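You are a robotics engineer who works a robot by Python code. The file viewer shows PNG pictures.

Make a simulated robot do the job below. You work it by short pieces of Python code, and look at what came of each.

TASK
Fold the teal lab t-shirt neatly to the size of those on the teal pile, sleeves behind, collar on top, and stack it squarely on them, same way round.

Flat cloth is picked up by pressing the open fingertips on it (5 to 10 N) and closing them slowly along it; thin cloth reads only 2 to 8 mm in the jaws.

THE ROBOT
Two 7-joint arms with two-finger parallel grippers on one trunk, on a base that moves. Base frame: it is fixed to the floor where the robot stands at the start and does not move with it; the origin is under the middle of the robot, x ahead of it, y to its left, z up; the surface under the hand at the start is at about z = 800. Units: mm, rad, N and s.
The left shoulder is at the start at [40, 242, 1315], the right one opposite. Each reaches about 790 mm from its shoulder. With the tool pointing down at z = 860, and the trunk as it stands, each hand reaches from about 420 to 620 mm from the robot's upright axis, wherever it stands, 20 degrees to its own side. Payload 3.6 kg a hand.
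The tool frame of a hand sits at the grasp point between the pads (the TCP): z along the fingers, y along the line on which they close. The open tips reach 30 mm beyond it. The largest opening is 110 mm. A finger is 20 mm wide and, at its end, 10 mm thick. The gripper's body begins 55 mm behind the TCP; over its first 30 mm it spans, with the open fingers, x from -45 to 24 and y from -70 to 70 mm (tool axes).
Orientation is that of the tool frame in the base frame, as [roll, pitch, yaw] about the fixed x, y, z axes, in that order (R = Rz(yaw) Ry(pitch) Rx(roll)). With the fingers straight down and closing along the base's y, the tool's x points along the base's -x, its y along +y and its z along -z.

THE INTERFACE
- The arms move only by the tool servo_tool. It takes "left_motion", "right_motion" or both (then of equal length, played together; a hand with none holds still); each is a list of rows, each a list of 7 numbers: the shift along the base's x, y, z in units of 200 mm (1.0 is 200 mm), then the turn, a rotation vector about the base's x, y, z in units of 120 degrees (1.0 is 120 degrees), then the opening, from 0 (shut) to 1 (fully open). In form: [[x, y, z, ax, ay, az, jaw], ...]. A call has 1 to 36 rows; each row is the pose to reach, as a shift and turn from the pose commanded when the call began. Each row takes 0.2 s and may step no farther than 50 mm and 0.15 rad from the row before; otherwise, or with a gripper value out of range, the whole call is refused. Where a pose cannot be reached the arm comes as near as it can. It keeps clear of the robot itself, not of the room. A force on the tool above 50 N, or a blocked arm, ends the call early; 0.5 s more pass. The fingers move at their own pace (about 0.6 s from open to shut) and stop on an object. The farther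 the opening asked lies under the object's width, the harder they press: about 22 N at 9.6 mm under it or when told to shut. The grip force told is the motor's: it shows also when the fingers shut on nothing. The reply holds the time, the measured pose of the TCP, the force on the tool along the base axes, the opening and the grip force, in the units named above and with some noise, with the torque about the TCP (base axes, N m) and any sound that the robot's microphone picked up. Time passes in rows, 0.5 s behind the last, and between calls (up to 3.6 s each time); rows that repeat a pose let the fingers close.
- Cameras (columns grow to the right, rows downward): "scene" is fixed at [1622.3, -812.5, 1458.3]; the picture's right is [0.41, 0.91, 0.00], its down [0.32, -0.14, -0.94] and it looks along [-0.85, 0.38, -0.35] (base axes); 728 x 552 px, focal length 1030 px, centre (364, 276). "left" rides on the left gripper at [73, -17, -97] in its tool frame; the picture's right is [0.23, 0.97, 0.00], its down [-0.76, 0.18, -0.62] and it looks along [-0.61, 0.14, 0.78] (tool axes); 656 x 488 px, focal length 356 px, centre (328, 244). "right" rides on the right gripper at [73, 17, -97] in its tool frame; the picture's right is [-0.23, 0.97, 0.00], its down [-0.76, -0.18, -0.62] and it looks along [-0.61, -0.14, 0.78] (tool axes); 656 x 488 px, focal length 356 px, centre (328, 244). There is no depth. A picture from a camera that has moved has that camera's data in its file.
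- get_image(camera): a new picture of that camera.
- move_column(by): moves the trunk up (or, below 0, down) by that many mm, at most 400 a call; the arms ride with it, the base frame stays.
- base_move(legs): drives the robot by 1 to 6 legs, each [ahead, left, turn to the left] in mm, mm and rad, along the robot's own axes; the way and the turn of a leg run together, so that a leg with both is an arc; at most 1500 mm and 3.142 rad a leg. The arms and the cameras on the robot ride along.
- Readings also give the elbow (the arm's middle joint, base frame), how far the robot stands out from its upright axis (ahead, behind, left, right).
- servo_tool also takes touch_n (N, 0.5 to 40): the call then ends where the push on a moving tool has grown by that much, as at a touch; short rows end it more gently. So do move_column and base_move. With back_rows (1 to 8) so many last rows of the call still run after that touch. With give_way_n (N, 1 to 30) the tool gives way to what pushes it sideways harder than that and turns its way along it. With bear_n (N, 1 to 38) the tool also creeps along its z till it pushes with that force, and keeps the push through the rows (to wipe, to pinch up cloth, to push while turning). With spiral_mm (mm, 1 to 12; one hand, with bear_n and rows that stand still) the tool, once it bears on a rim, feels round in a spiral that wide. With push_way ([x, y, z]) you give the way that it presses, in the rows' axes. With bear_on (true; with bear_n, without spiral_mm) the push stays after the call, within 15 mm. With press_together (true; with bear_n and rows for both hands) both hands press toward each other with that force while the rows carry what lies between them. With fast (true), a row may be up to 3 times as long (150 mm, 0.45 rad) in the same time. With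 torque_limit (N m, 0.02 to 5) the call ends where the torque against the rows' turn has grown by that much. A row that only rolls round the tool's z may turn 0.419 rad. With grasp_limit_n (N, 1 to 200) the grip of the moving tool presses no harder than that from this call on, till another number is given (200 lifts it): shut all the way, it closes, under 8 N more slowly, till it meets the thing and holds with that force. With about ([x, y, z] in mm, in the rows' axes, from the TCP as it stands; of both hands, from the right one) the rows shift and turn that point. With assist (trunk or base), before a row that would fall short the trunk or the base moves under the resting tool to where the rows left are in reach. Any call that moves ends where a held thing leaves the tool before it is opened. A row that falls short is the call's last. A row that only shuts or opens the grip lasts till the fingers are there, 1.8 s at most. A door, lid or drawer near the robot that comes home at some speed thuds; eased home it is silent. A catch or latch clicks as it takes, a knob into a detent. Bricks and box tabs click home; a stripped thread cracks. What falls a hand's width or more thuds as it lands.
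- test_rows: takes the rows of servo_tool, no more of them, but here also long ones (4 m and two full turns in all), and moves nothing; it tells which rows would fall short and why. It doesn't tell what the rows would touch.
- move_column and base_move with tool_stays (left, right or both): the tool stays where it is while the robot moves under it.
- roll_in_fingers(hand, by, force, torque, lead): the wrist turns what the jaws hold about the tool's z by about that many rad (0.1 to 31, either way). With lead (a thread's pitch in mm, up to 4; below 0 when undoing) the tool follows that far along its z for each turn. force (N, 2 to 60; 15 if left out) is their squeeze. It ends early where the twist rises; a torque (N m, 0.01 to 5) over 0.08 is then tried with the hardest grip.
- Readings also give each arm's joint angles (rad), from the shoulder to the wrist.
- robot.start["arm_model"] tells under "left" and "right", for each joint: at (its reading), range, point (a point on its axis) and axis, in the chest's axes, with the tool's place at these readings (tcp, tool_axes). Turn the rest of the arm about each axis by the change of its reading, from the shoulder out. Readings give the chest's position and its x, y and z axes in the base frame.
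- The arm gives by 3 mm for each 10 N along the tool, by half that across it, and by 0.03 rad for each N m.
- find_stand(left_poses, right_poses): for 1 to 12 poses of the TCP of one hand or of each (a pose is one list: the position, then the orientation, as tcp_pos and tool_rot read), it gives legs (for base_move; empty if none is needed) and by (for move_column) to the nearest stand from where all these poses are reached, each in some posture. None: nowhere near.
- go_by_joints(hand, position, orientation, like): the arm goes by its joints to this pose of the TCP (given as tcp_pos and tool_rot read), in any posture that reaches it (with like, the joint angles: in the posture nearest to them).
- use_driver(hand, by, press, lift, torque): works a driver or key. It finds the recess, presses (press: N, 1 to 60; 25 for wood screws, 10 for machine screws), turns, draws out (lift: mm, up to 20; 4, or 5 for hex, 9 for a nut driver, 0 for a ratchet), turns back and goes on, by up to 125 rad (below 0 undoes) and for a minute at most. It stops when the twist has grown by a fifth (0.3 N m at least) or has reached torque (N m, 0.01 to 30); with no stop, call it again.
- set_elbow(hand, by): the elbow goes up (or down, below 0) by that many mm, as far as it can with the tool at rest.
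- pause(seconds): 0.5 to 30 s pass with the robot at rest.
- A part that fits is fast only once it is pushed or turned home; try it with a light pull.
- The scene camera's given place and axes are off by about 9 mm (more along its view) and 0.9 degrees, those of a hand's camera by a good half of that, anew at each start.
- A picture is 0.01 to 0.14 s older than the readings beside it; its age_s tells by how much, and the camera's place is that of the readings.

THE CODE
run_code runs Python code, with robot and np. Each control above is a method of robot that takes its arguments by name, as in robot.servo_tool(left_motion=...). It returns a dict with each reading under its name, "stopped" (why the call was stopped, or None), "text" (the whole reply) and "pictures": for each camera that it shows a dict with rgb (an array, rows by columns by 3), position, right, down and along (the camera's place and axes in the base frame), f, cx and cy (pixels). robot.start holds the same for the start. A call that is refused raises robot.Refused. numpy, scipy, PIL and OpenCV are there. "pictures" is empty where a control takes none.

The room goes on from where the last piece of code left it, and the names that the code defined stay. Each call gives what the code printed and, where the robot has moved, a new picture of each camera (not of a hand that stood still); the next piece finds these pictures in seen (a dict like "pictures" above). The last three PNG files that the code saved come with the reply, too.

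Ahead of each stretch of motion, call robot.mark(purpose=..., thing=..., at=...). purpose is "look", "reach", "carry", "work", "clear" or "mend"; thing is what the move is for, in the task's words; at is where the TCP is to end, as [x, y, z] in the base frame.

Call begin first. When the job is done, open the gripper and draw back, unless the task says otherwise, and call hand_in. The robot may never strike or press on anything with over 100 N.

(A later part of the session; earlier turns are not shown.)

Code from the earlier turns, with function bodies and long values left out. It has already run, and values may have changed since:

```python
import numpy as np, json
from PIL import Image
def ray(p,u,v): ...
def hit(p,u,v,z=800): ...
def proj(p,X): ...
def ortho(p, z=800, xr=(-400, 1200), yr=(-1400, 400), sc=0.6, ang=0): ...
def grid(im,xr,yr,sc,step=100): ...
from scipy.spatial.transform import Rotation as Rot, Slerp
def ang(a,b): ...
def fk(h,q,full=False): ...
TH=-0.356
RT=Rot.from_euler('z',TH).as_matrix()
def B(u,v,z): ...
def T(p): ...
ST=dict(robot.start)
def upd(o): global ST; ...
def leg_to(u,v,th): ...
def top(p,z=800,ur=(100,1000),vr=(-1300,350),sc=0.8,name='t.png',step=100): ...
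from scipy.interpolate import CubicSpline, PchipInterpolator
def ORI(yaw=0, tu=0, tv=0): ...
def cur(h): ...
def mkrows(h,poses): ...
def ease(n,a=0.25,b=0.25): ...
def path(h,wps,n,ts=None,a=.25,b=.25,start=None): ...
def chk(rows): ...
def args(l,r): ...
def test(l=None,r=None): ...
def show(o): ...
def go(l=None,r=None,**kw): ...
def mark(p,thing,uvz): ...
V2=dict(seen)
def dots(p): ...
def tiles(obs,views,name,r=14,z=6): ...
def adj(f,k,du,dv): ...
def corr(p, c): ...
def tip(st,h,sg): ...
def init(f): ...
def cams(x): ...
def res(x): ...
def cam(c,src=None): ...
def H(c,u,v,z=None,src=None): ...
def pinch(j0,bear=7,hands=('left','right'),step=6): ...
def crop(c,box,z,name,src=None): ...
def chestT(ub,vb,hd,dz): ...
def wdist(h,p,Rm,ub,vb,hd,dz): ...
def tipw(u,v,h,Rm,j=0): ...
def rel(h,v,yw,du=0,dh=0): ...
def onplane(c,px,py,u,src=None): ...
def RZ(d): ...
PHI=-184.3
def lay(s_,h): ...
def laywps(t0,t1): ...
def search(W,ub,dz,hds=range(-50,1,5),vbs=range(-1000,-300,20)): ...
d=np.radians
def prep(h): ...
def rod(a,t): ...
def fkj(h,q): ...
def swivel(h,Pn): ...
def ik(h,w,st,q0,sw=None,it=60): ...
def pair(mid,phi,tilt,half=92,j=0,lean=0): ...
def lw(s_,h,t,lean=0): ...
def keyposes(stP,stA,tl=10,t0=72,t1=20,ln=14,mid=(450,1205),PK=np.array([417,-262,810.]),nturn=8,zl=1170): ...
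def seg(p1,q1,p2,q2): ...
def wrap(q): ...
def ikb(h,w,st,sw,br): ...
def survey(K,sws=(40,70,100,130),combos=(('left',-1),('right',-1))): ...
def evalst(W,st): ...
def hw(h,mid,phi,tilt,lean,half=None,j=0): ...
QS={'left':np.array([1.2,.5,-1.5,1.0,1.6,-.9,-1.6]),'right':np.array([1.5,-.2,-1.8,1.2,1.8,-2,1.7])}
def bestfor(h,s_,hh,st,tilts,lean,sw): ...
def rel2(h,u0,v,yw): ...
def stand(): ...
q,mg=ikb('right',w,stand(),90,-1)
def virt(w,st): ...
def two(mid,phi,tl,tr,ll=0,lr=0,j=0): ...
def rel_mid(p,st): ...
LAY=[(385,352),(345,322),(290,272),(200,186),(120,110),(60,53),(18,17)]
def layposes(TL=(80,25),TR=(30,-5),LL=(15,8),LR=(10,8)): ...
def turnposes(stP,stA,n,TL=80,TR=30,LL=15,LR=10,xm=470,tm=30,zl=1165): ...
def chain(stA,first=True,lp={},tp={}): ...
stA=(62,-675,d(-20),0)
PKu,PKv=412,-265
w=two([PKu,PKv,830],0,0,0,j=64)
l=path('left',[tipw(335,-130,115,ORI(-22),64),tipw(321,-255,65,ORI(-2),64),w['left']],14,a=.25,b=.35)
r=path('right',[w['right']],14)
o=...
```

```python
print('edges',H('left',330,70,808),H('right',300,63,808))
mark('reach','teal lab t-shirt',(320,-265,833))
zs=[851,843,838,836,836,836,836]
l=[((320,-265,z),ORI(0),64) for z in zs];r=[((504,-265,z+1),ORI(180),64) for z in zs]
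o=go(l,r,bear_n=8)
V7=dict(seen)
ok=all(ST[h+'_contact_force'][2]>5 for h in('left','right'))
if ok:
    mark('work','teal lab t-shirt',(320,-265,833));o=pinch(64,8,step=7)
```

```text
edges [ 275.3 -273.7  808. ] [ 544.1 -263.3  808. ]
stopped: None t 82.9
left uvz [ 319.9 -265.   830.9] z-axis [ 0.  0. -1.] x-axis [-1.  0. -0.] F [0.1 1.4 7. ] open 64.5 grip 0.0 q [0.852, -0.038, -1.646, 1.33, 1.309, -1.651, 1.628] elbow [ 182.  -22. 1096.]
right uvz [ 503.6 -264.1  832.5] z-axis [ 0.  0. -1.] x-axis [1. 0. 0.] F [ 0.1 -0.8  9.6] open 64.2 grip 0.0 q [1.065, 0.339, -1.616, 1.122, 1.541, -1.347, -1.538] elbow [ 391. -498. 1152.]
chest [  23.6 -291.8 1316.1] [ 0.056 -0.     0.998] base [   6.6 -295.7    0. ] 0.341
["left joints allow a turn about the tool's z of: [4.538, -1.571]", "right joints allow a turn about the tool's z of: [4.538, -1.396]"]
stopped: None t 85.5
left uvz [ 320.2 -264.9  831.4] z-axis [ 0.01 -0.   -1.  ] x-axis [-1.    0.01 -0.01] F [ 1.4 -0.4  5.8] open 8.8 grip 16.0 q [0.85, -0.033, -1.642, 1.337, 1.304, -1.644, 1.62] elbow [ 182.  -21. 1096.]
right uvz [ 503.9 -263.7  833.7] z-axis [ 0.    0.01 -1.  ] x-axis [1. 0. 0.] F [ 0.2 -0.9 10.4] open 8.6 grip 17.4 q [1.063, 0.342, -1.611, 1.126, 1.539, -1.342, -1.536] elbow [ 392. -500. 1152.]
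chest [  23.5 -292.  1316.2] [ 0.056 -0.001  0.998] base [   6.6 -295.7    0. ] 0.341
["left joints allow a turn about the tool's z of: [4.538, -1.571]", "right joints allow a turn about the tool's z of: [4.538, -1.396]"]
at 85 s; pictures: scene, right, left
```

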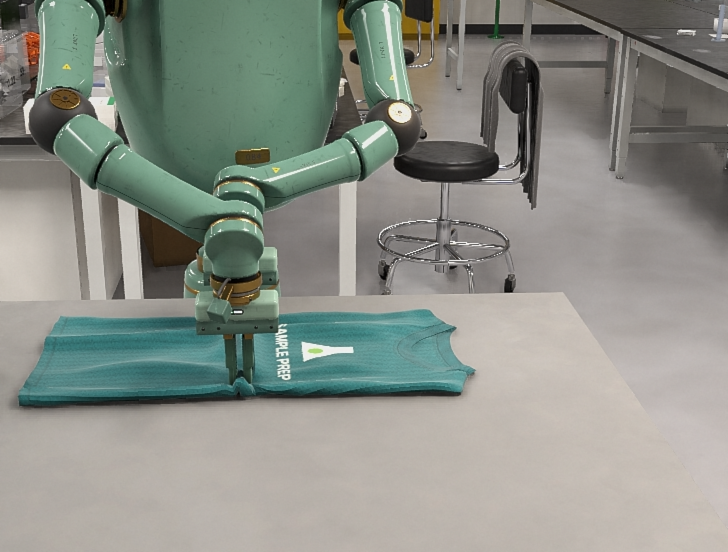

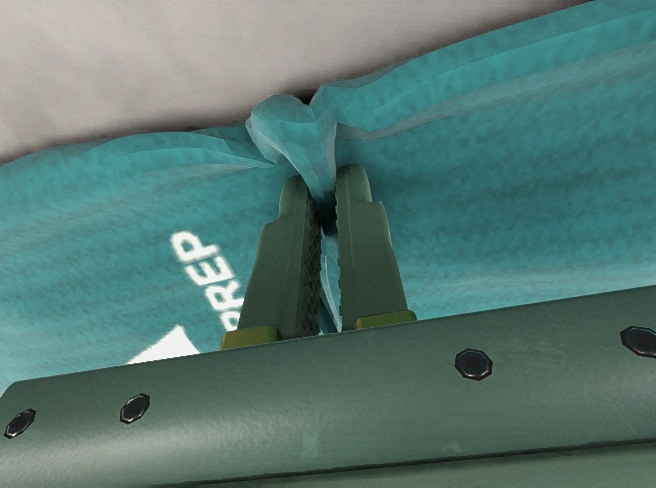

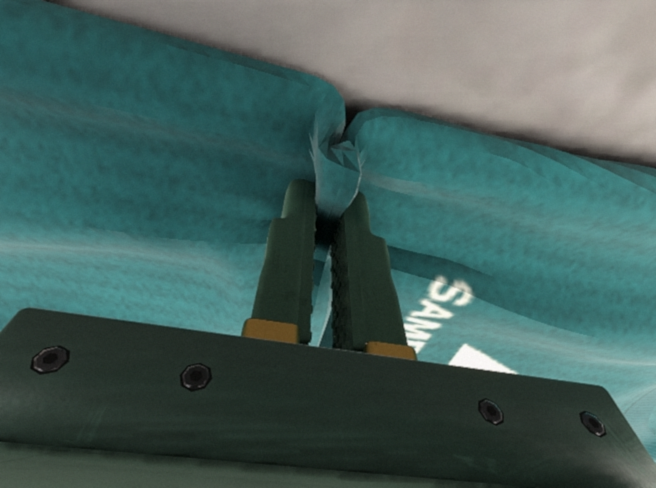

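```python
HALF=93
w=two([PKu,PKv,960],0,0,0)
l=path('left',[w['left']],12,a=.5,b=.3);r=path('right',[(w['right'][0]+[0,1,1.5],w['right'][1],0)],12,a=.5,b=.3)
o=test(l,r)
if 'every row' in o['text']:
    mark('work','teal lab t-shirt',l[-1][0]);o=go(l,r)
```

```text
{'left_motion': (np.float64(18.6), np.float64(0.001)), 'right_motion': (np.float64(18.5), np.float64(0.001))}
every row is in reach
stopped: None t 88.4
left uvz [ 318.9 -264.8  986.5] z-axis [-0.01  0.   -1.  ] x-axis [-1.   -0.01  0.01] F [ 0.4  0.  -0.9] open 8.6 grip 16.3 q [1.155, 0.007, -1.578, 1.717, 1.77, -2.002, 2.025] elbow [ 232.   10. 1173.]
right uvz [ 505.  -265.5  987.2] z-axis [-0.   -0.01 -1.  ] x-axis [ 1.  0. -0.] F [-0.2  0.  -0.5] open 7.5 grip 14.7 q [1.332, 0.501, -1.58, 1.522, 1.836, -1.7, -1.239] elbow [ 425. -537. 1231.]
chest [  24.6 -292.  1316.3] [ 0.057 -0.001  0.998] base [   6.6 -295.7    0. ] 0.341
["left joints allow a turn about the tool's z of: [5.236, -1.047]", "right joints allow a turn about the tool's z of: [4.538, -1.745]"]
at 88 s; pictures: scene, right, left
```

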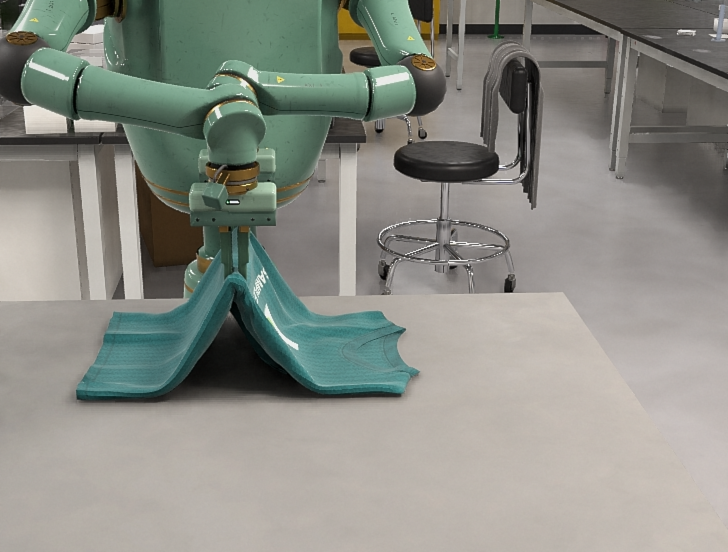

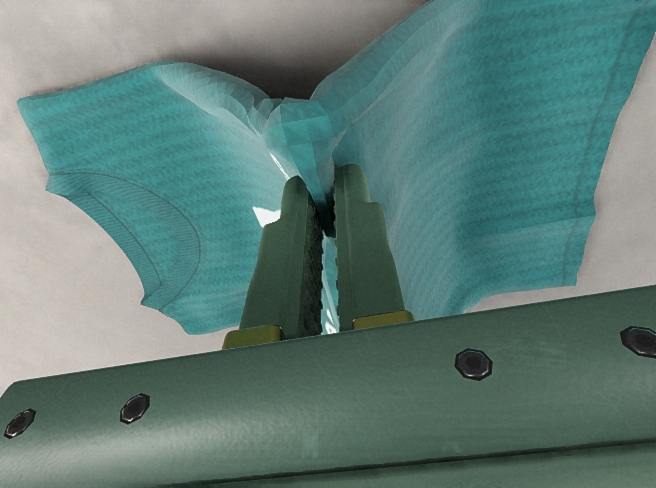

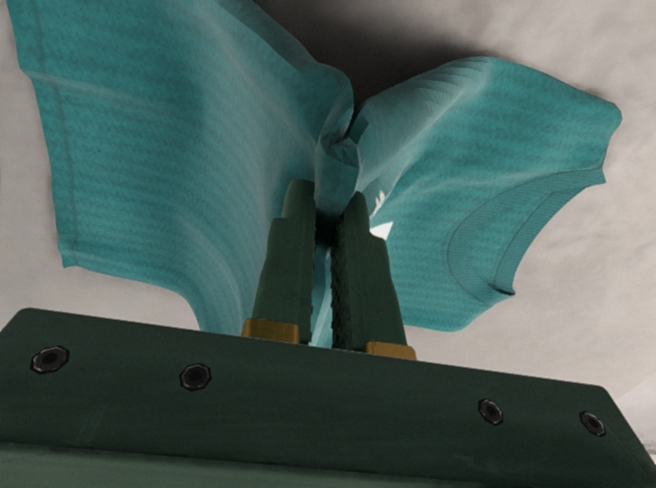

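```python
stP=stand();stP0=(stP[0],stP[1],stP[2],0)
TP=turnposes(stP0,stA,24)
W=[two([PKu,PKv,1060],0,0,0),two([PKu+1,PKv,1150],0,0,0)]+[{h:virt(w[h],(0,0,0,0)) for h in w} for w in TP[1:12:2]]
ts=np.r_[0,100,190,190+np.arange(1,7)*62]
l=path('left',[w['left'] for w in W],32,ts=ts,a=.15,b=.25);r=path('right',[w['right'] for w in W],32,ts=ts,a=.15,b=.25)
print([round(np.linalg.norm((a[0]+30*a[1][:,2])-(b[0]+30*b[1][:,2])),1) for a,b in zip(l,r)])
print([((a[0]+30*a[1][:,2]+b[0]+30*b[1][:,2])/2).round().tolist() for a,b in zip(l,r)][::3])
o=test(l,r)
if 'every row' in o['text']:
    mark('carry','teal lab t-shirt',l[-1][0]);o=go(l,r)
```

```text
[np.float64(186.2), np.float64(186.2), np.float64(186.2), np.float64(186.1), np.float64(186.1), np.float64(186.0), np.float64(186.0), np.float64(186.0), np.float64(186.0), np.float64(186.0), np.float64(186.0), np.float64(185.8), np.float64(185.8), np.float64(186.0), np.float64(185.9), np.float64(186.1), np.float64(186.0), np.float64(185.7), np.float64(185.8), np.float64(186.0), np.float64(186.1), np.float64(186.1), np.float64(186.0), np.float64(186.0), np.float64(186.0), np.float64(186.0), np.float64(185.9), np.float64(185.9), np.float64(185.9), np.float64(186.0), np.float64(186.0), np.float64(186.0)]
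[[412.0, -265.0, 960.0], [412.0, -265.0, 1005.0], [412.0, -265.0, 1069.0], [413.0, -265.0, 1135.0], [421.0, -264.0, 1171.0], [433.0, -265.0, 1184.0], [445.0, -266.0, 1193.0], [459.0, -266.0, 1201.0], [474.0, -266.0, 1207.0], [487.0, -266.0, 1210.0], [494.0, -266.0, 1211.0]]
{'left_motion': (np.float64(22.9), np.float64(0.077)), 'right_motion': (np.float64(22.9), np.float64(0.082))}
every row is in reach
stopped: None t 96.5
left uvz [ 451.9 -181.8 1237.5] z-axis [ 0.47  0.14 -0.87] x-axis [-0.3   0.95 -0.  ] F [ 0.1 -0.2 -0.5] open 8.3 grip 14.9 q [1.546, 0.065, -1.208, 1.719, 1.92, -2.431, 0.764] elbow [ 258.   40. 1301.]
right uvz [ 508.2 -358.9 1237.6] z-axis [ 0.47  0.15 -0.87] x-axis [ 0.31 -0.95  0.  ] F [ 0.1 -0.1 -0.7] open 7.0 grip 13.9 q [1.932, 0.965, -1.614, 2.175, 1.892, -1.782, 0.236] elbow [ 386. -674. 1375.]
chest [  24.6 -292.  1316.5] [ 0.057 -0.001  0.998] base [   6.6 -295.7    0. ] 0.341
["left joints allow a turn about the tool's z of: [3.84, -2.443]", "right joints allow a turn about the tool's z of: [2.793, -3.316]"]
at 97 s; pictures: scene, right, left
```

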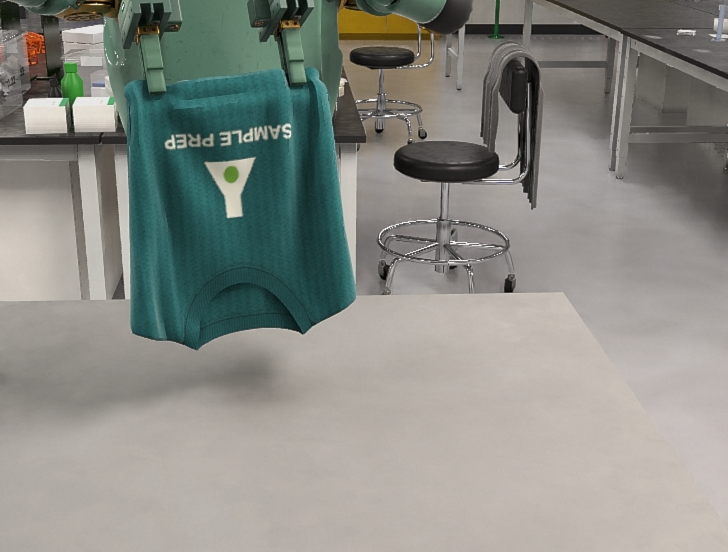

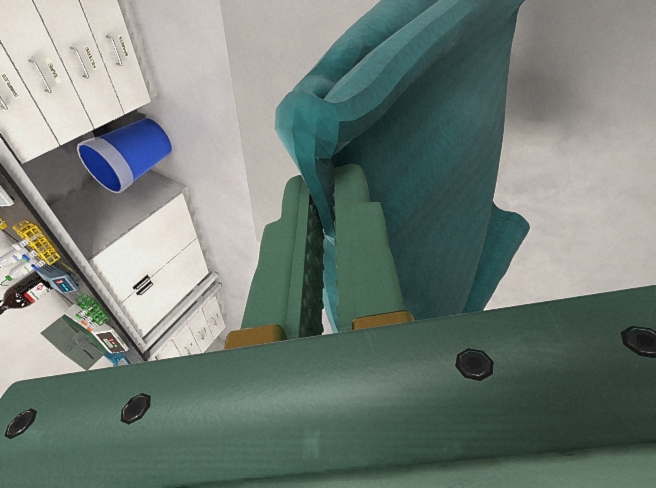

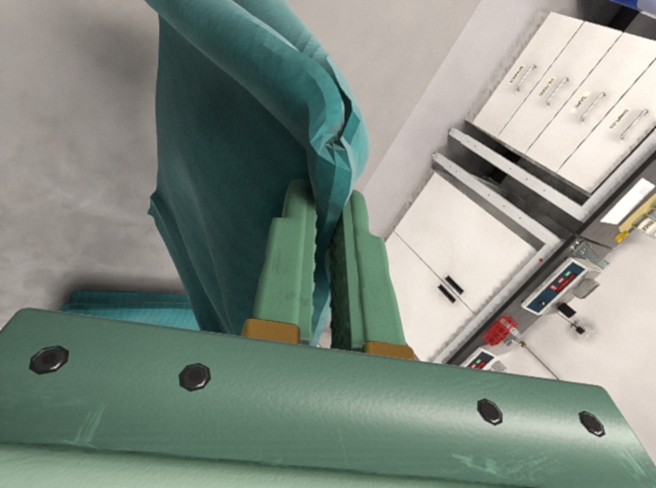

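```python
V8=dict(seen)
def tipc(h): p,Rm=cur(h);return p+30*Rm[:,2]
a,b=tipc('left'),tipc('right');m=(a+b)/2;ex=(a-b)/np.linalg.norm(a-b);en=np.cross(ex,[0,0,1]);print(a,b,en)
def hang(px,py,off=12):
    o_,d_=ray(cam('scene'),px,py);o_=T(o_);d_=T(d_);t=((m+en*off-o_)@en)/(d_@en);X=o_+t*d_-m;return round(X@ex),round(X[2])
for n,(px,py) in dict(neckR=(197,349),neckL=(303,334),shR=(131,332),shL=(355,298),dot=(231,174),flaskbase=(230,160),topR=(126,92),topL=(322,82),midR=(129,200),midL=(340,185),tipR=(156,92),tipL=(297,82)).items():print(n,hang(px,py),hang(px,py,30))
crop('scene',(100,30,400,380),3,'a.png')
print(leg_to(62,-675,TH+d(-20)))
```

```text
[ 466.14459666 -177.4522624  1211.45956302] [ 522.45577641 -354.32268703 1211.57431557] [ 0.95287231  0.30337103 -0.        ]
neckR (-57, -345) (-61, -336)
neckL (95, -346) (89, -338)
shR (-144, -306) (-147, -298)
shL (173, -302) (166, -294)
dot (-2, -104) (-7, -99)
flaskbase (-2, -86) (-7, -81)
topR (-129, 10) (-132, 13)
topL (124, 8) (117, 11)
midR (-135, -126) (-137, -121)
midL (150, -133) (143, -128)
tipR (-93, 8) (-96, 11)
tipL (90, 10) (84, 13)
[58.08537835165816, -386.65233490537236, -0.6900658503988658]
at 97 s; pictures: a.png
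```

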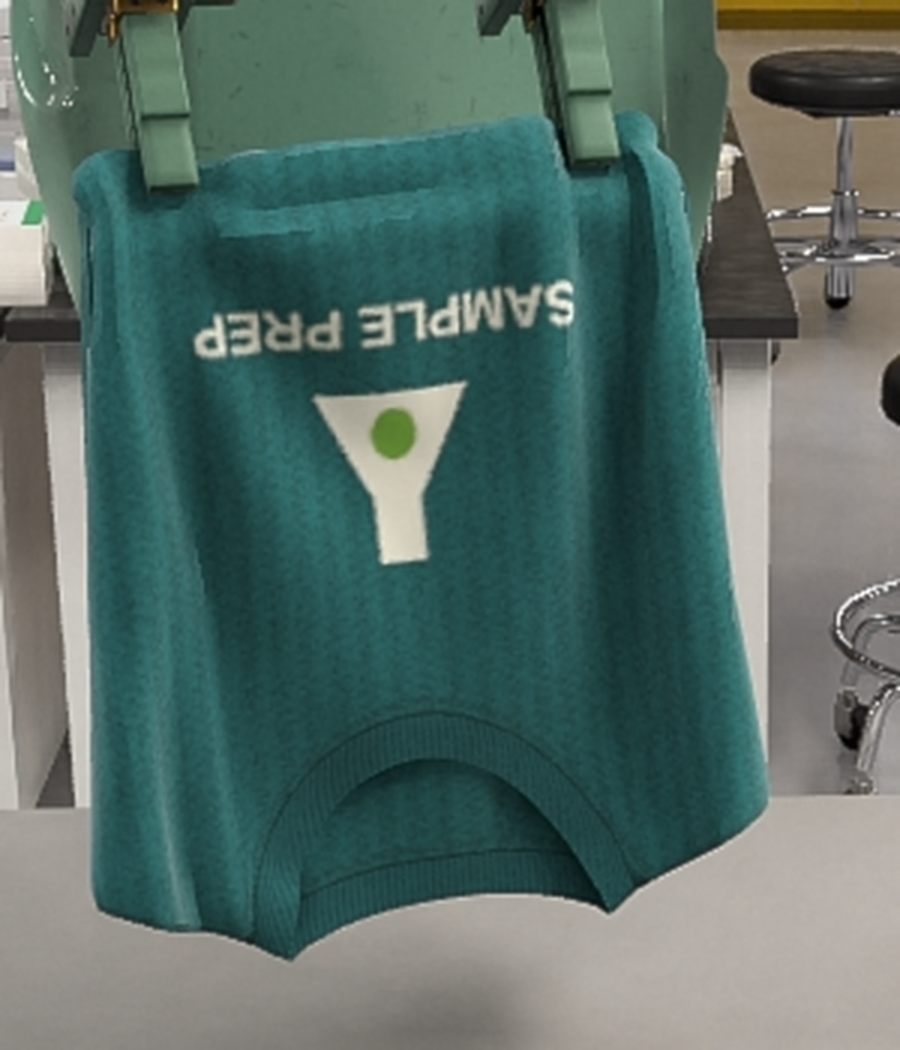

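```python
phi=np.degrees(np.arctan2(-ex[1],-ex[0]));print(phi,m)
HALF=96
w=two(m,phi,30,30,-16,16)
l=path('left',[w['left']],6);r=path('right',[w['right']],6)
o=test(l,r)
if 'every row' in o['text']:
    mark('work','teal lab t-shirt',l[-1][0]);o=go(l,r)
    sc_=robot.get_image(camera='scene')['pictures'];crop('scene',(100,30,400,380),3,'a.png',sc_)
```

```text
-72.3398082430917 [ 494.30018654 -265.88747472 1211.5169393 ]
{'left_motion': (np.float64(2.3), np.float64(0.055)), 'right_motion': (np.float64(2.3), np.float64(0.056))}
every row is in reach
stopped: None t 98.5
left uvz [ 450.1 -170.9 1236.9] z-axis [ 0.54 -0.11 -0.83] x-axis [-0.17  0.96 -0.24] F [ 0.6 -1.  -0.5] open 8.3 grip 14.7 q [1.314, 0.15, -0.965, 1.869, 1.716, -2.279, 0.501] elbow [ 238.   66. 1235.]
right uvz [ 512.2 -369.6 1237. ] z-axis [ 0.37  0.41 -0.83] x-axis [ 0.42 -0.88 -0.24] F [-0.2  0.5 -0.3] open 7.0 grip 13.6 q [1.794, 1.155, -1.48, 2.169, 1.874, -1.459, -0.12] elbow [ 358. -721. 1344.]
chest [  24.6 -292.  1316.7] [ 0.057 -0.001  0.998] base [   6.6 -295.7    0. ] 0.341
["left joints allow a turn about the tool's z of: [3.665, -2.443]", "right joints allow a turn about the tool's z of: [3.142, -2.967]"]
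at 99 s; pictures: scene, right, left, a.png
```

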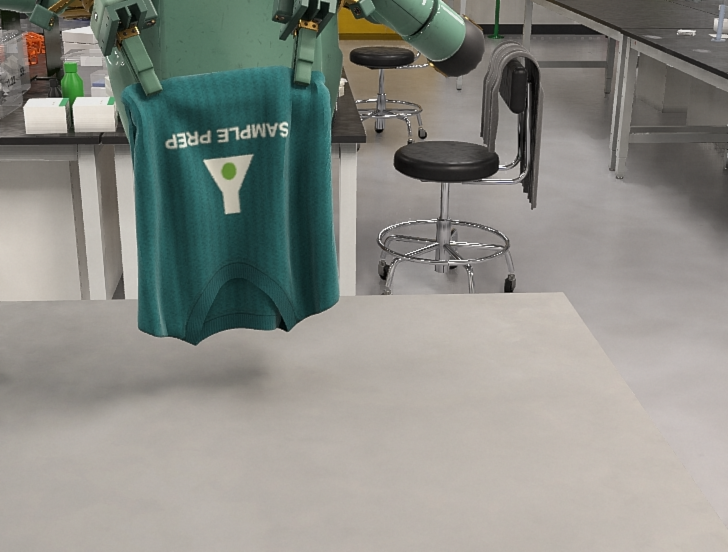

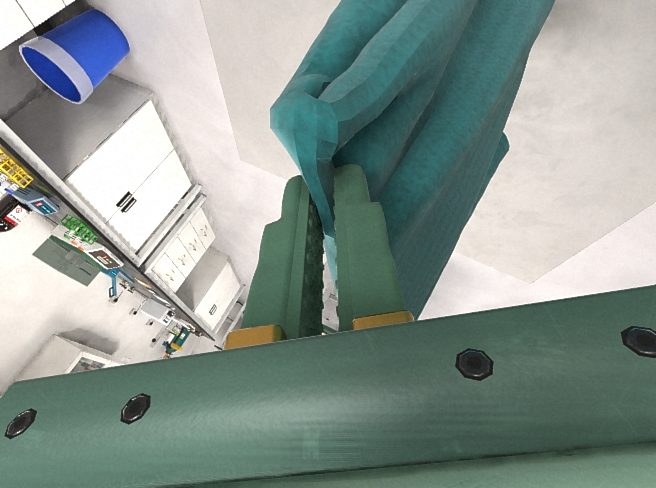

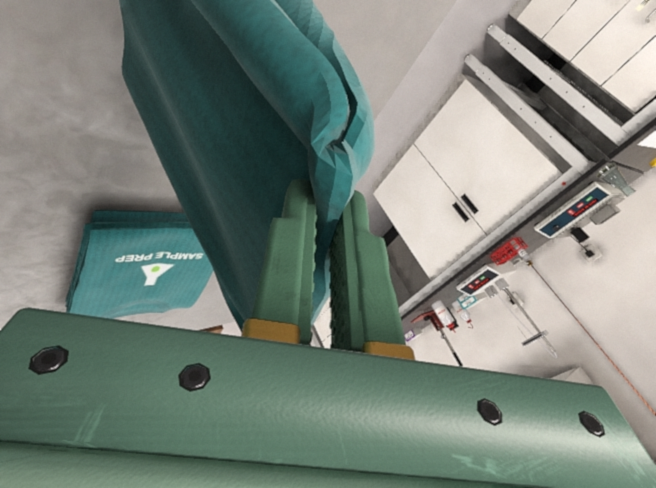

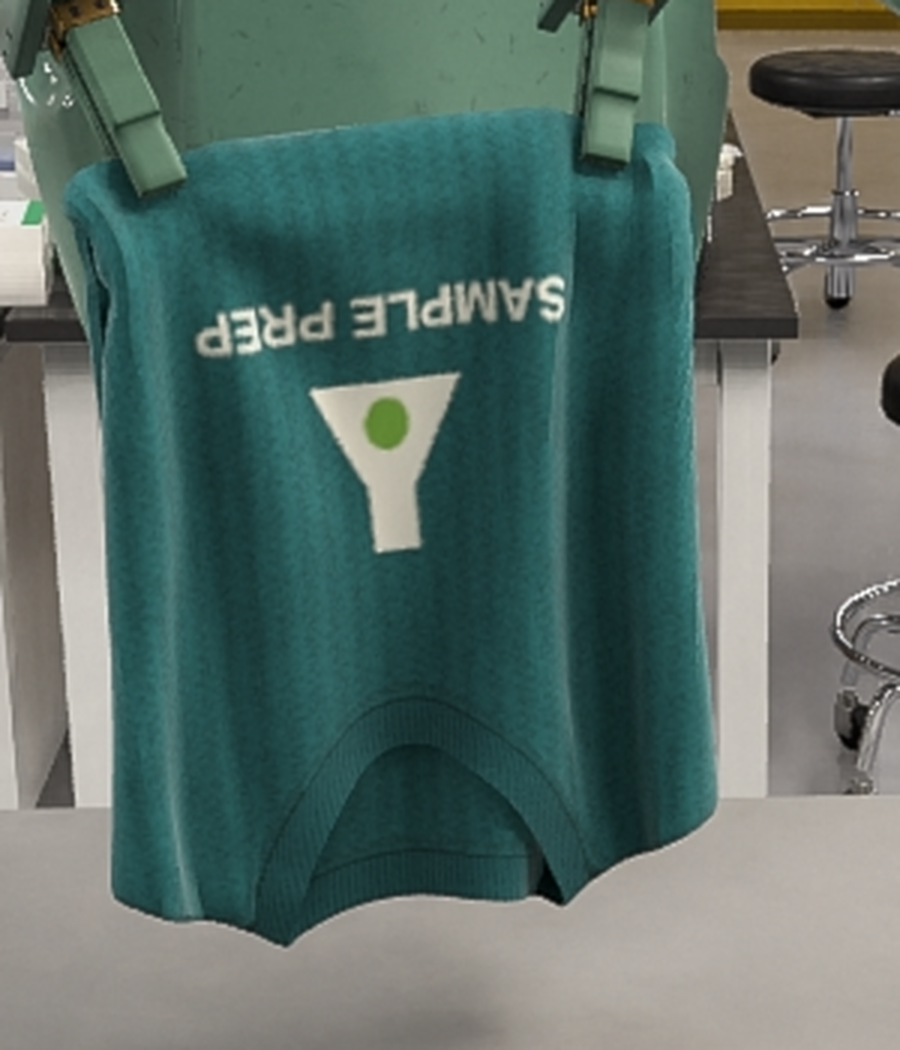

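```python
for n,(px,py) in dict(neckR=(196,345),neckL=(288,332),shR=(138,328),shL=(339,300),dot=(229,171),topR=(122,93),topL=(328,88),midR=(135,200),midL=(333,185)).items():print(n,hang(px,py),hang(px,py,30))
def hw2(h,mid,phi,tilt,rho,lean=0,j=0,half=None):
    Q=RZ(phi);sg,yw=(-1,0) if h=='left' else (1,180)
    Rm=Q@Rot.from_euler('y',sg*rho,degrees=True).as_matrix()@Rot.from_euler('x',tilt,degrees=True).as_matrix()@ORI(yw,-lean,0)
    return (np.array(mid,float)+Q@np.array([sg*(half or HALF),0,0])-30*Rm[:,2],Rm,j)
def two2(mid,phi,tl,tr,rl,rr,ll=0,lr=0,j=0,half=None): return {'left':hw2('left',mid,phi,tl,rl,ll,j,half),'right':hw2('right',mid,phi,tr,rr,lr,j,half)}
def marg(W,st):
    dl=max(wdist('left',w['left'][0],w['left'][1],*st) for w in W);dr=max(wdist('right',w['right'][0],w['right'][1],*st) for w in W)
    if max(dl,dr)>592:return None
    m=9
    for w in W:
        b=-9
        for sw in(95,115):
            q,e,mg,Pn=ik('right',w['right'],st,QS['right'],sw,25)
            if e<2e-3:b=max(b,mg.min())
        m=min(m,b)
    return round(min(m,(598-dl)/200,(598-dr)/200),2),round(dl),round(dr),round(m,2)
WA=[two2(lay(385,355),PHI,65,25,15,12),two2(lay(200,186),PHI,48,10,12,10)]
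WB=[two2(lay(200,186),PHI,48,10,12,10),two2(lay(18,17),PHI,30,5,0,0,8,8)]
for nm,W,vbs in(('A',WA,range(-900,-640,20)),('B',WB,range(-760,-500,20))):
    out=[]
    for hd in(-15,-20,-25,-30):
        for vb in vbs:
            e=marg(W,(64,vb,d(hd),0))
            if e:out.append((*map(float,e),hd,vb))
    out.sort(reverse=True);print(nm,out[:6])
```

```text
neckR (-59, -338) (-63, -330)
neckL (73, -339) (67, -331)
shR (-135, -302) (-137, -294)
shL (149, -302) (142, -294)
dot (-4, -100) (-9, -95)
topR (-134, 9) (-137, 12)
topL (132, 0) (126, 3)
midR (-127, -127) (-130, -122)
midL (139, -132) (133, -127)
A [(0.17, 565.0, 502.0, 0.18, -25, -780), (0.17, 563.0, 503.0, 0.19, -30, -740), (0.15, 568.0, 505.0, 0.16, -20, -820), (0.14, 553.0, 510.0, 0.14, -30, -760), (0.12, 574.0, 512.0, 0.13, -15, -860), (0.12, 574.0, 496.0, 0.25, -30, -720)]
B [(-0.02, 589.0, 572.0, -0.02, -30, -600), (-0.04, 592.0, 573.0, -0.04, -25, -640), (-0.09, 580.0, 579.0, -0.09, -30, -620), (-0.11, 583.0, 581.0, -0.11, -25, -660), (-0.15, 588.0, 586.0, -0.15, -20, -700), (-0.17, 571.0, 587.0, -0.17, -30, -640)]
at 99 s; pictures: none, as the robot has not moved
```

```python
def hs(s_): return float(np.interp(s_,[18,60,120,200,290,345,385],[17,53,110,186,272,322,355]))
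for sw_,tl,tr,rl,rr,ll in((150,45,0,8,8,4),(150,45,-10,8,8,6),(120,40,-10,4,6,8),(120,35,-15,4,6,8),(170,50,-10,8,8,8)):
    Wm=two2(lay(sw_,hs(sw_)),PHI,tl,tr,rl,rr,ll,0)
    WA=[two2(lay(385,355),PHI,72,25,15,12),Wm];WB=[Wm,two2(lay(18,17),PHI,28,-5,0,0,8,8)]
    for nm,W,vbs in(('A',WA,range(-860,-640,20)),('B',WB,range(-760,-540,20))):
        out=[]
        for hd in(-20,-25,-30):
            for vb in vbs:
                e=marg(W,(64,vb,d(hd),0))
                if e:out.append((*map(float,e),hd,vb))
        out.sort(reverse=True);print(sw_,tl,tr,nm,out[:3])
```

```text
150 45 0 A [(0.16, 566.0, 513.0, 0.18, -25, -760), (0.16, 565.0, 514.0, 0.19, -30, -720), (0.15, 568.0, 515.0, 0.16, -20, -800)]
150 45 0 B [(0.14, 570.0, 553.0, 0.16, -30, -580), (0.13, 573.0, 549.0, 0.16, -25, -620), (0.1, 578.0, 548.0, 0.15, -20, -660)]
150 45 -10 A [(0.22, 554.0, 508.0, 0.24, -30, -740), (0.21, 556.0, 504.0, 0.24, -25, -780), (0.19, 560.0, 505.0, 0.22, -20, -820)]
150 45 -10 B [(0.16, 566.0, 549.0, 0.16, -25, -620), (0.16, 563.0, 553.0, 0.16, -30, -580), (0.14, 571.0, 548.0, 0.15, -20, -660)]
120 40 -10 A [(0.16, 566.0, 523.0, 0.18, -25, -760), (0.16, 565.0, 526.0, 0.18, -30, -720), (0.15, 568.0, 524.0, 0.16, -20, -800)]
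120 40 -10 B [(0.21, 557.0, 549.0, 0.21, -30, -560), (0.2, 559.0, 543.0, 0.22, -25, -600), (0.17, 563.0, 541.0, 0.21, -20, -640)]
120 35 -15 A [(0.18, 554.0, 526.0, 0.18, -30, -740), (0.17, 556.0, 524.0, 0.17, -25, -780), (0.16, 566.0, 517.0, 0.23, -25, -760)]
120 35 -15 B [(0.19, 560.0, 549.0, 0.21, -30, -560), (0.18, 561.0, 543.0, 0.22, -25, -600), (0.17, 564.0, 541.0, 0.21, -20, -640)]
170 50 -10 A [(0.25, 547.0, 499.0, 0.25, -25, -800), (0.25, 544.0, 502.0, 0.25, -30, -760), (0.23, 552.0, 500.0, 0.23, -20, -840)]
170 50 -10 B [(0.16, 567.0, 549.0, 0.21, -30, -560), (0.16, 559.0, 549.0, 0.16, -25, -620), (0.16, 557.0, 553.0, 0.16, -30, -580)]
at 99 s; pictures: none, as the robot has not moved
```

```python
stA=(64,-765,d(-25),0);stB=(64,-618,d(-25),0)
SK=[18,150,290,385]
def sched(s_,h=None,mid=None,j=0):
    g=lambda v:float(np.interp(s_,SK,v))
    return two2(lay(s_,hs(s_) if h is None else h) if mid is None else mid,PHI,g([28,45,60,68]),g([-5,0,15,25]),g([0,8,15,16]),g([0,8,12,12]),g([8,4,0,0]),g([8,0,0,0]),j,g([94,95,96,96]))
stP=stand()
# present pose in robot axes, and the goal in robot axes
m0=rel_mid(m,(stP[0],stP[1],stP[2],0));m2=rel_mid(lay(385,366),stA);p0=phi-np.degrees(stP[2]);p2=PHI+25
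print(m0,m2,p0,p2)
def turn2(f):
    w=two2(m0+(m2-m0)*f,p0+(p2-p0)*f,30+38*f,30-5*f,16*f,12*f,-16*(1-f),16*(1-f),0,96)
    return {h:virt(w[h],(0,0,0,0)) for h in w}
seq=[turn2(f) for f in ease(18,.3,.3)]
full=seq[2::3]+[{h:virt(sched(s_)[h],stA) for h in('left','right')} for s_ in(385,345,290,245,200,150)]
full+=[{h:virt(sched(150)[h],(64,vb,d(-25),0)) for h in('left','right')} for vb in(-715,-665,-618)]+[{h:virt(sched(s_)[h],stB) for h in('left','right')} for s_ in(110,60,18)]
o=robot.test_rows(**args([q['left'] for q in full],[q['right'] for q in full]));print(o['text'][:1200])
l=[q['left'] for q in seq];r=[q['right'] for q in seq]
o2=test(l,r)
if 'every row' in o['text'] and 'every row' in o2['text']:
    mark('carry','teal lab t-shirt',l[-1][0]);o=go(l,r)
```

```text
[ 469.61482443 -134.96451276 1211.5169393 ] [ 563.32883858  -32.92835203 1216.        ] -91.87766905705277 -159.3
every row is in reach
{'left_motion': (np.float64(15.5), np.float64(0.082)), 'right_motion': (np.float64(14.9), np.float64(0.093))}
every row is in reach
stopped: None t 103.5
left uvz [ 605.5  -53.4 1227.6] z-axis [ 0.52 -0.77 -0.36] x-axis [ 0.74  0.62 -0.27] F [-0.4 -0.8 -0.8] open 8.1 grip 14.0 q [1.182, 0.061, -0.311, 0.901, 1.833, -1.58, -1.813] elbow [ 234.   51. 1206.]
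right uvz [ 462.1 -194.7 1243.9] z-axis [ 0.42 -0.2  -0.89] x-axis [-0.75 -0.63 -0.21] F [ 0.  -0.1 -1.4] open 7.0 grip 13.1 q [2.185, 0.15, -1.922, 1.651, 2.332, -1.915, 1.682] elbow [ 386. -440. 1473.]
chest [  24.6 -292.  1316.5] [ 0.057 -0.001  0.998] base [   6.6 -295.7    0. ] 0.341
["left joints allow a turn about the tool's z of: [1.222, -5.236]", "right joints allow a turn about the tool's z of: [1.92, -5.236]"]
at 103 s; pictures: scene, right, left
```

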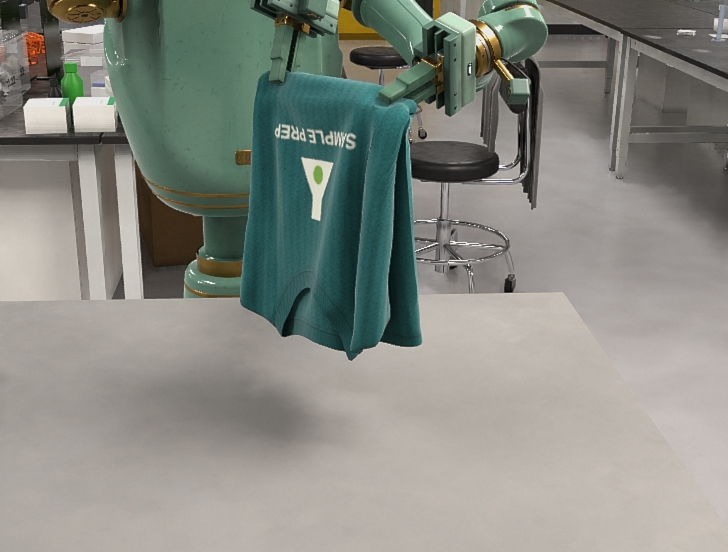

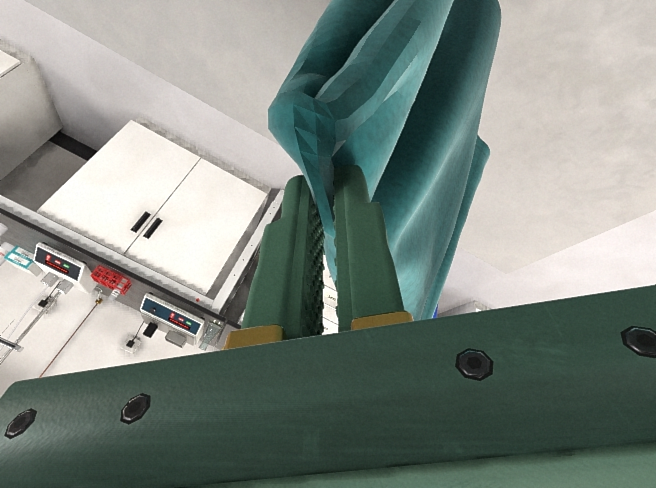

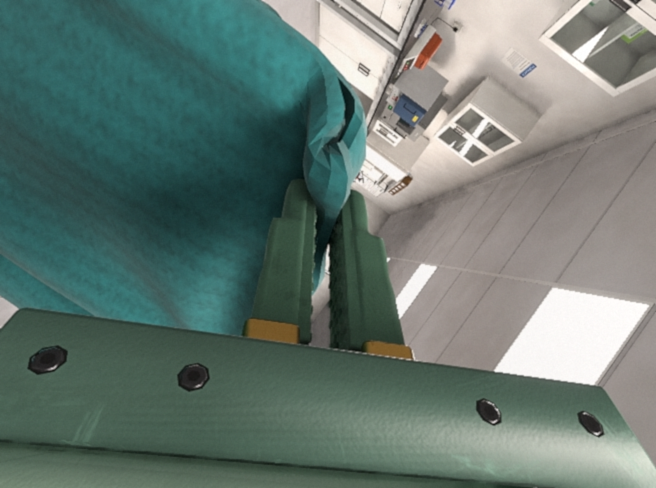

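```python
V9=dict(seen)
a,b=tipc('left'),tipc('right');m=(a+b)/2;ex=(a-b)/np.linalg.norm(a-b);en=np.cross(ex,[0,0,1]);print(a,b,en)
for n,(px,py) in dict(neckR=(282,337),neckL=(351,360),shR=(241,304),shL=(380,343),hemL=(421,345),dot=(318,175),topR=(258,80),topL=(413,103)).items():print(n,hang(px,py,-30),hang(px,py,0),hang(px,py,30))
crop('scene',(200,30,480,380),3,'a.png')
top(cam('right',V2),848,(380,800),(-1050,-580),2.4,'b.png',50)
```

```text
[ 621.11662464  -76.64786724 1216.82237601] [ 474.6525292  -200.68776241 1217.28655743] [ 0.64627045 -0.76310462  0.        ]
neckR (-133, -378) (-97, -357) (-61, -336)
neckL (13, -365) (44, -345) (74, -324)
shR (-228, -354) (-189, -334) (-150, -314)
shL (67, -321) (96, -303) (125, -284)
hemL (139, -300) (166, -282) (193, -264)
dot (-54, -117) (-20, -105) (13, -93)
topR (-175, -8) (-138, 1) (-101, 9)
topL (113, 3) (140, 11) (168, 19)
at 103 s; pictures: a.png, b.png
```

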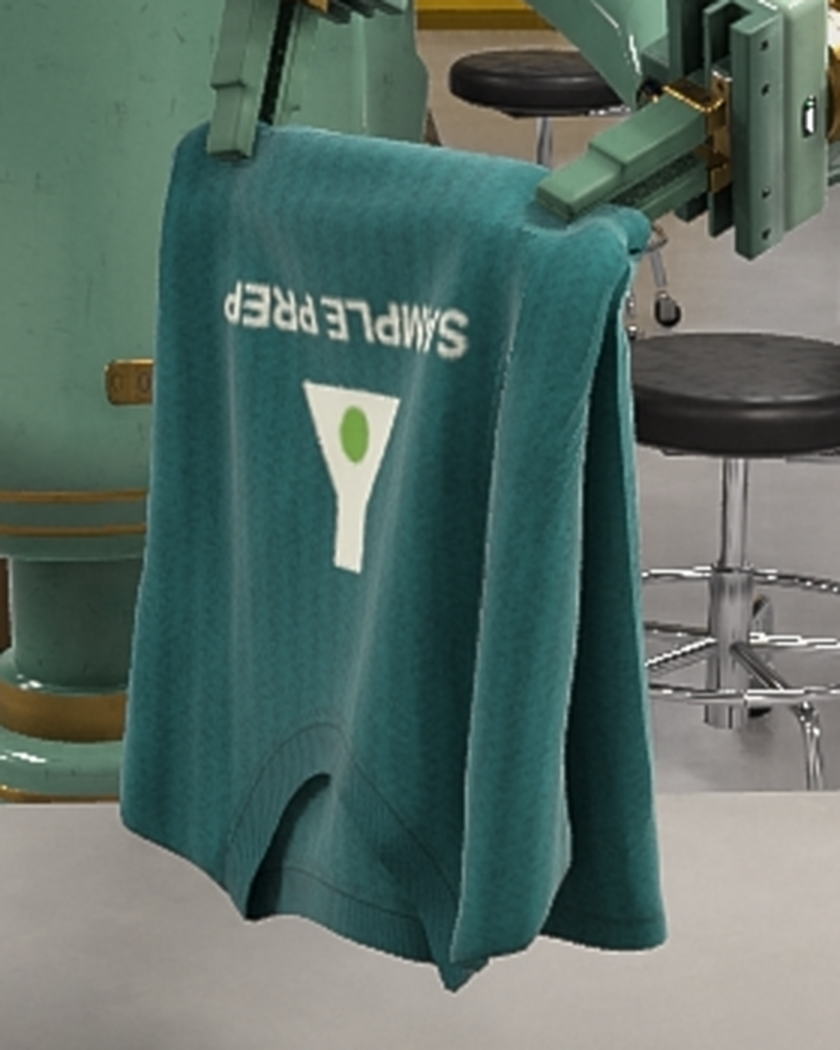

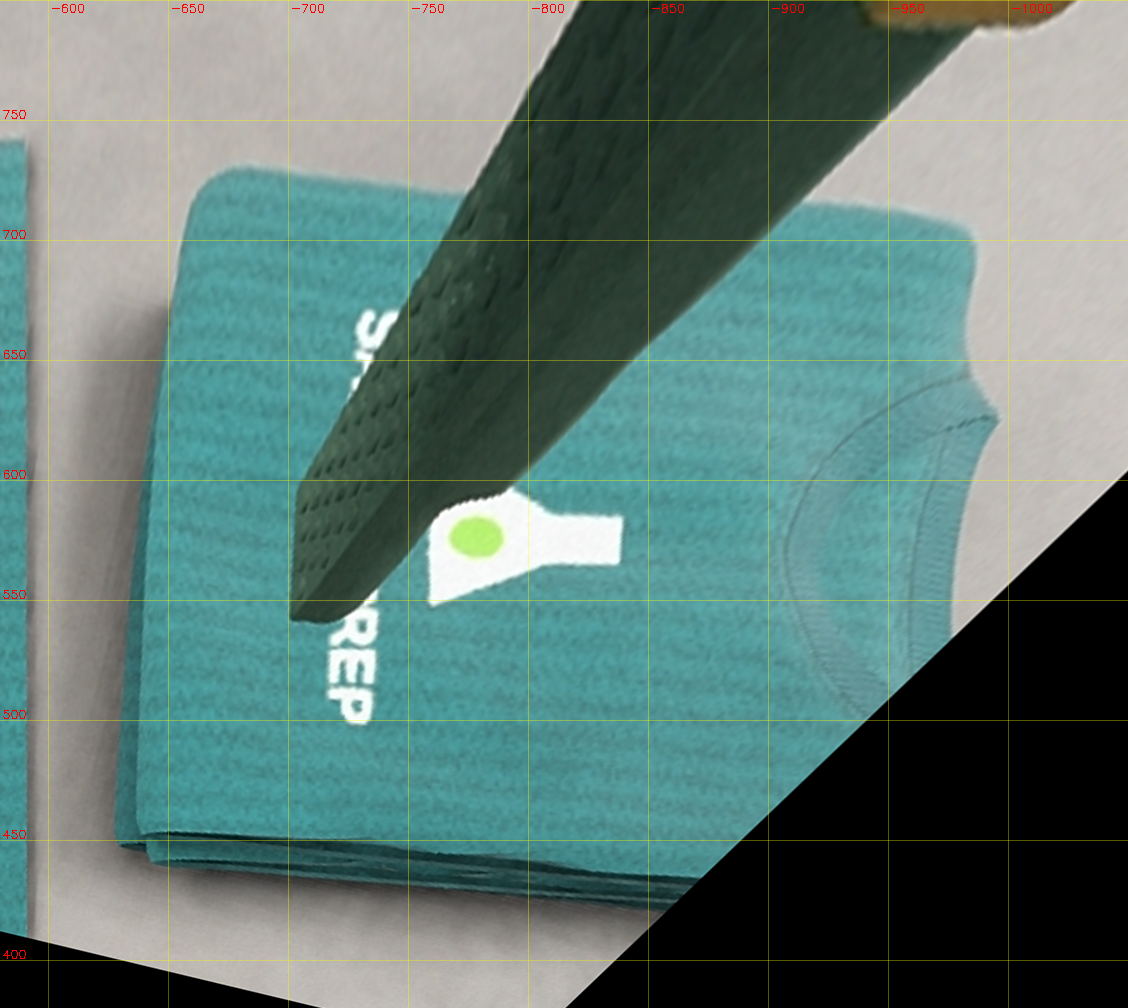

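```python
pc=np.array([588,-645,0.])
def leg_ab(A,Bs):
    D=(B(Bs[0],Bs[1],0)-B(A[0],A[1],0))[:2];dt=Bs[2]-A[2];a_=-(TH+A[2]+dt/2)
    w=np.array([[np.cos(a_),-np.sin(a_)],[np.sin(a_),np.cos(a_)]])@D/np.sinc(dt/2/np.pi);return [float(w[0]),float(w[1]),float(dt)]
s0_=stand();midS=(8,-590,d(-15));stA=(62,-762,d(-25),0)
legs=[leg_ab(s0_,midS),leg_ab(midS,stA)];print(legs)
p=np.array(s0_[:3]);um=0
for lg in legs:
    for k in range(100):
        c_,s__=np.cos(p[2]),np.sin(p[2]);p=p+np.array([c_*lg[0]-s__*lg[1],s__*lg[0]+c_*lg[1],lg[2]])/100;um=max(um,p[0])
print(p,um)
mark('carry','teal lab t-shirt',sched(385,366)['left'][0])
o=upd(robot.base_move(legs=legs));show(o)
```

```text
[[-10.396565780662975, -298.5779697497395, -0.6027993877991493], [109.71006147828918, -143.33990640851488, -0.17453292519943298]]
[ 6.30369572e+01 -7.61947690e+02 -4.36332313e-01] 63.03695719817656
stopped: None t 107.9
left uvz [  658.9 -1011.3  1227.4] z-axis [-0.18 -0.92 -0.36] x-axis [ 0.96 -0.08 -0.27] F [-0.4 -0.  -1. ] open 7.8 grip 13.4 q [1.182, 0.061, -0.309, 0.902, 1.834, -1.578, -1.81] elbow [ 469. -675. 1206.]
right uvz [  457.7 -1010.1  1243.6] z-axis [ 0.15 -0.44 -0.89] x-axis [-0.98  0.08 -0.21] F [ 0.  -0.3 -1.2] open 6.8 grip 12.7 q [2.187, 0.147, -1.925, 1.646, 2.335, -1.918, 1.684] elbow [  230. -1129.  1473.]
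chest [  79.  -770.4 1316.2] [ 0.04  -0.041  0.998] base [  58.2 -761.9    0. ] -0.443
at 108 s; pictures: scene, right, left
```

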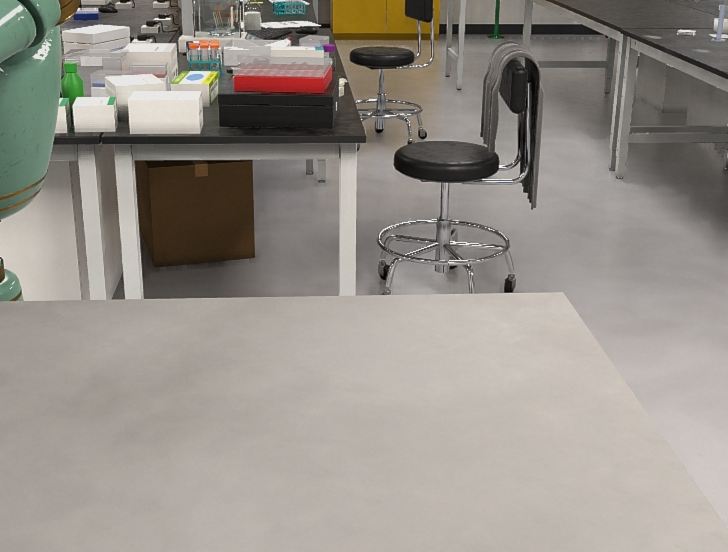

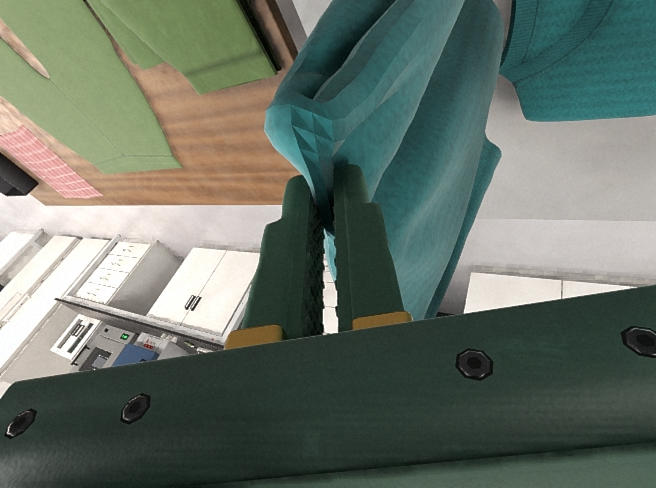

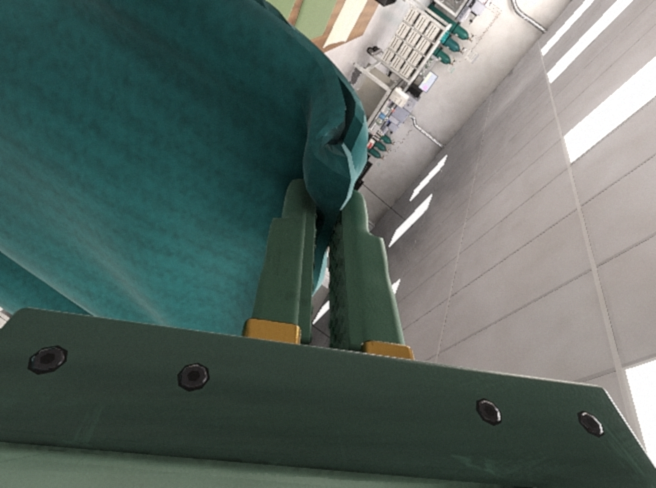

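```python
V10=dict(seen)
crop('right',(456,0,656,160),5,'a.png')
def tri(obs_):
    A=np.zeros((3,3));b_=np.zeros(3)
    for c_,(px,py) in obs_:
        o_,d_=ray(c_,px,py);d_=d_/np.linalg.norm(d_);M=np.eye(3)-np.outer(d_,d_);A+=M;b_+=M@o_
    X=np.linalg.solve(A,b_);return T(X).round(1),[(proj(c_,X)-uv).round(1) for c_,uv in obs_]
print('far shoulder',tri([(cam('right',V2),(95,316)),(cam('right'),(524,120))]))
print('far neck tip',tri([(cam('right',V2),(50,287)),(cam('right'),(500,71))]))
for z in(835,850):print(z,H('right',524,120,z),H('right',655,115,z),H('right',95,316,z,V2),H('right',50,287,z,V2))
i1=grid(ortho(cam('right'),842,(500,800),(-1100,-750),2.4,TH),(500,800),(-1100,-750),2.4,50);i2=grid(ortho(cam('right',V2),842,(500,800),(-1100,-750),2.4,TH),(500,800),(-1100,-750),2.4,50)
Image.fromarray(np.hstack([i1,i2])).save('b.png')
```

```text
far shoulder (array([ 691.3, -980. ,  855.6]), [array([0.7, 1. ]), array([-0.4, -1.2])])
far neck tip (array([  630.3, -1006.2,   842. ]), [array([-0.7, -0.8]), array([0.3, 1.1])])
835 [ 707.6 -980.9  835. ] [ 720.5 -844.9  835. ] [  714.6 -1009.1   835. ] [  638.8 -1017.    835. ]
850 [ 697.2 -979.9  850. ] [ 709.6 -848.2  850. ] [ 695.9 -987.4  850. ] [ 624.  -994.9  850. ]
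at 108 s; pictures: a.png, b.png
```

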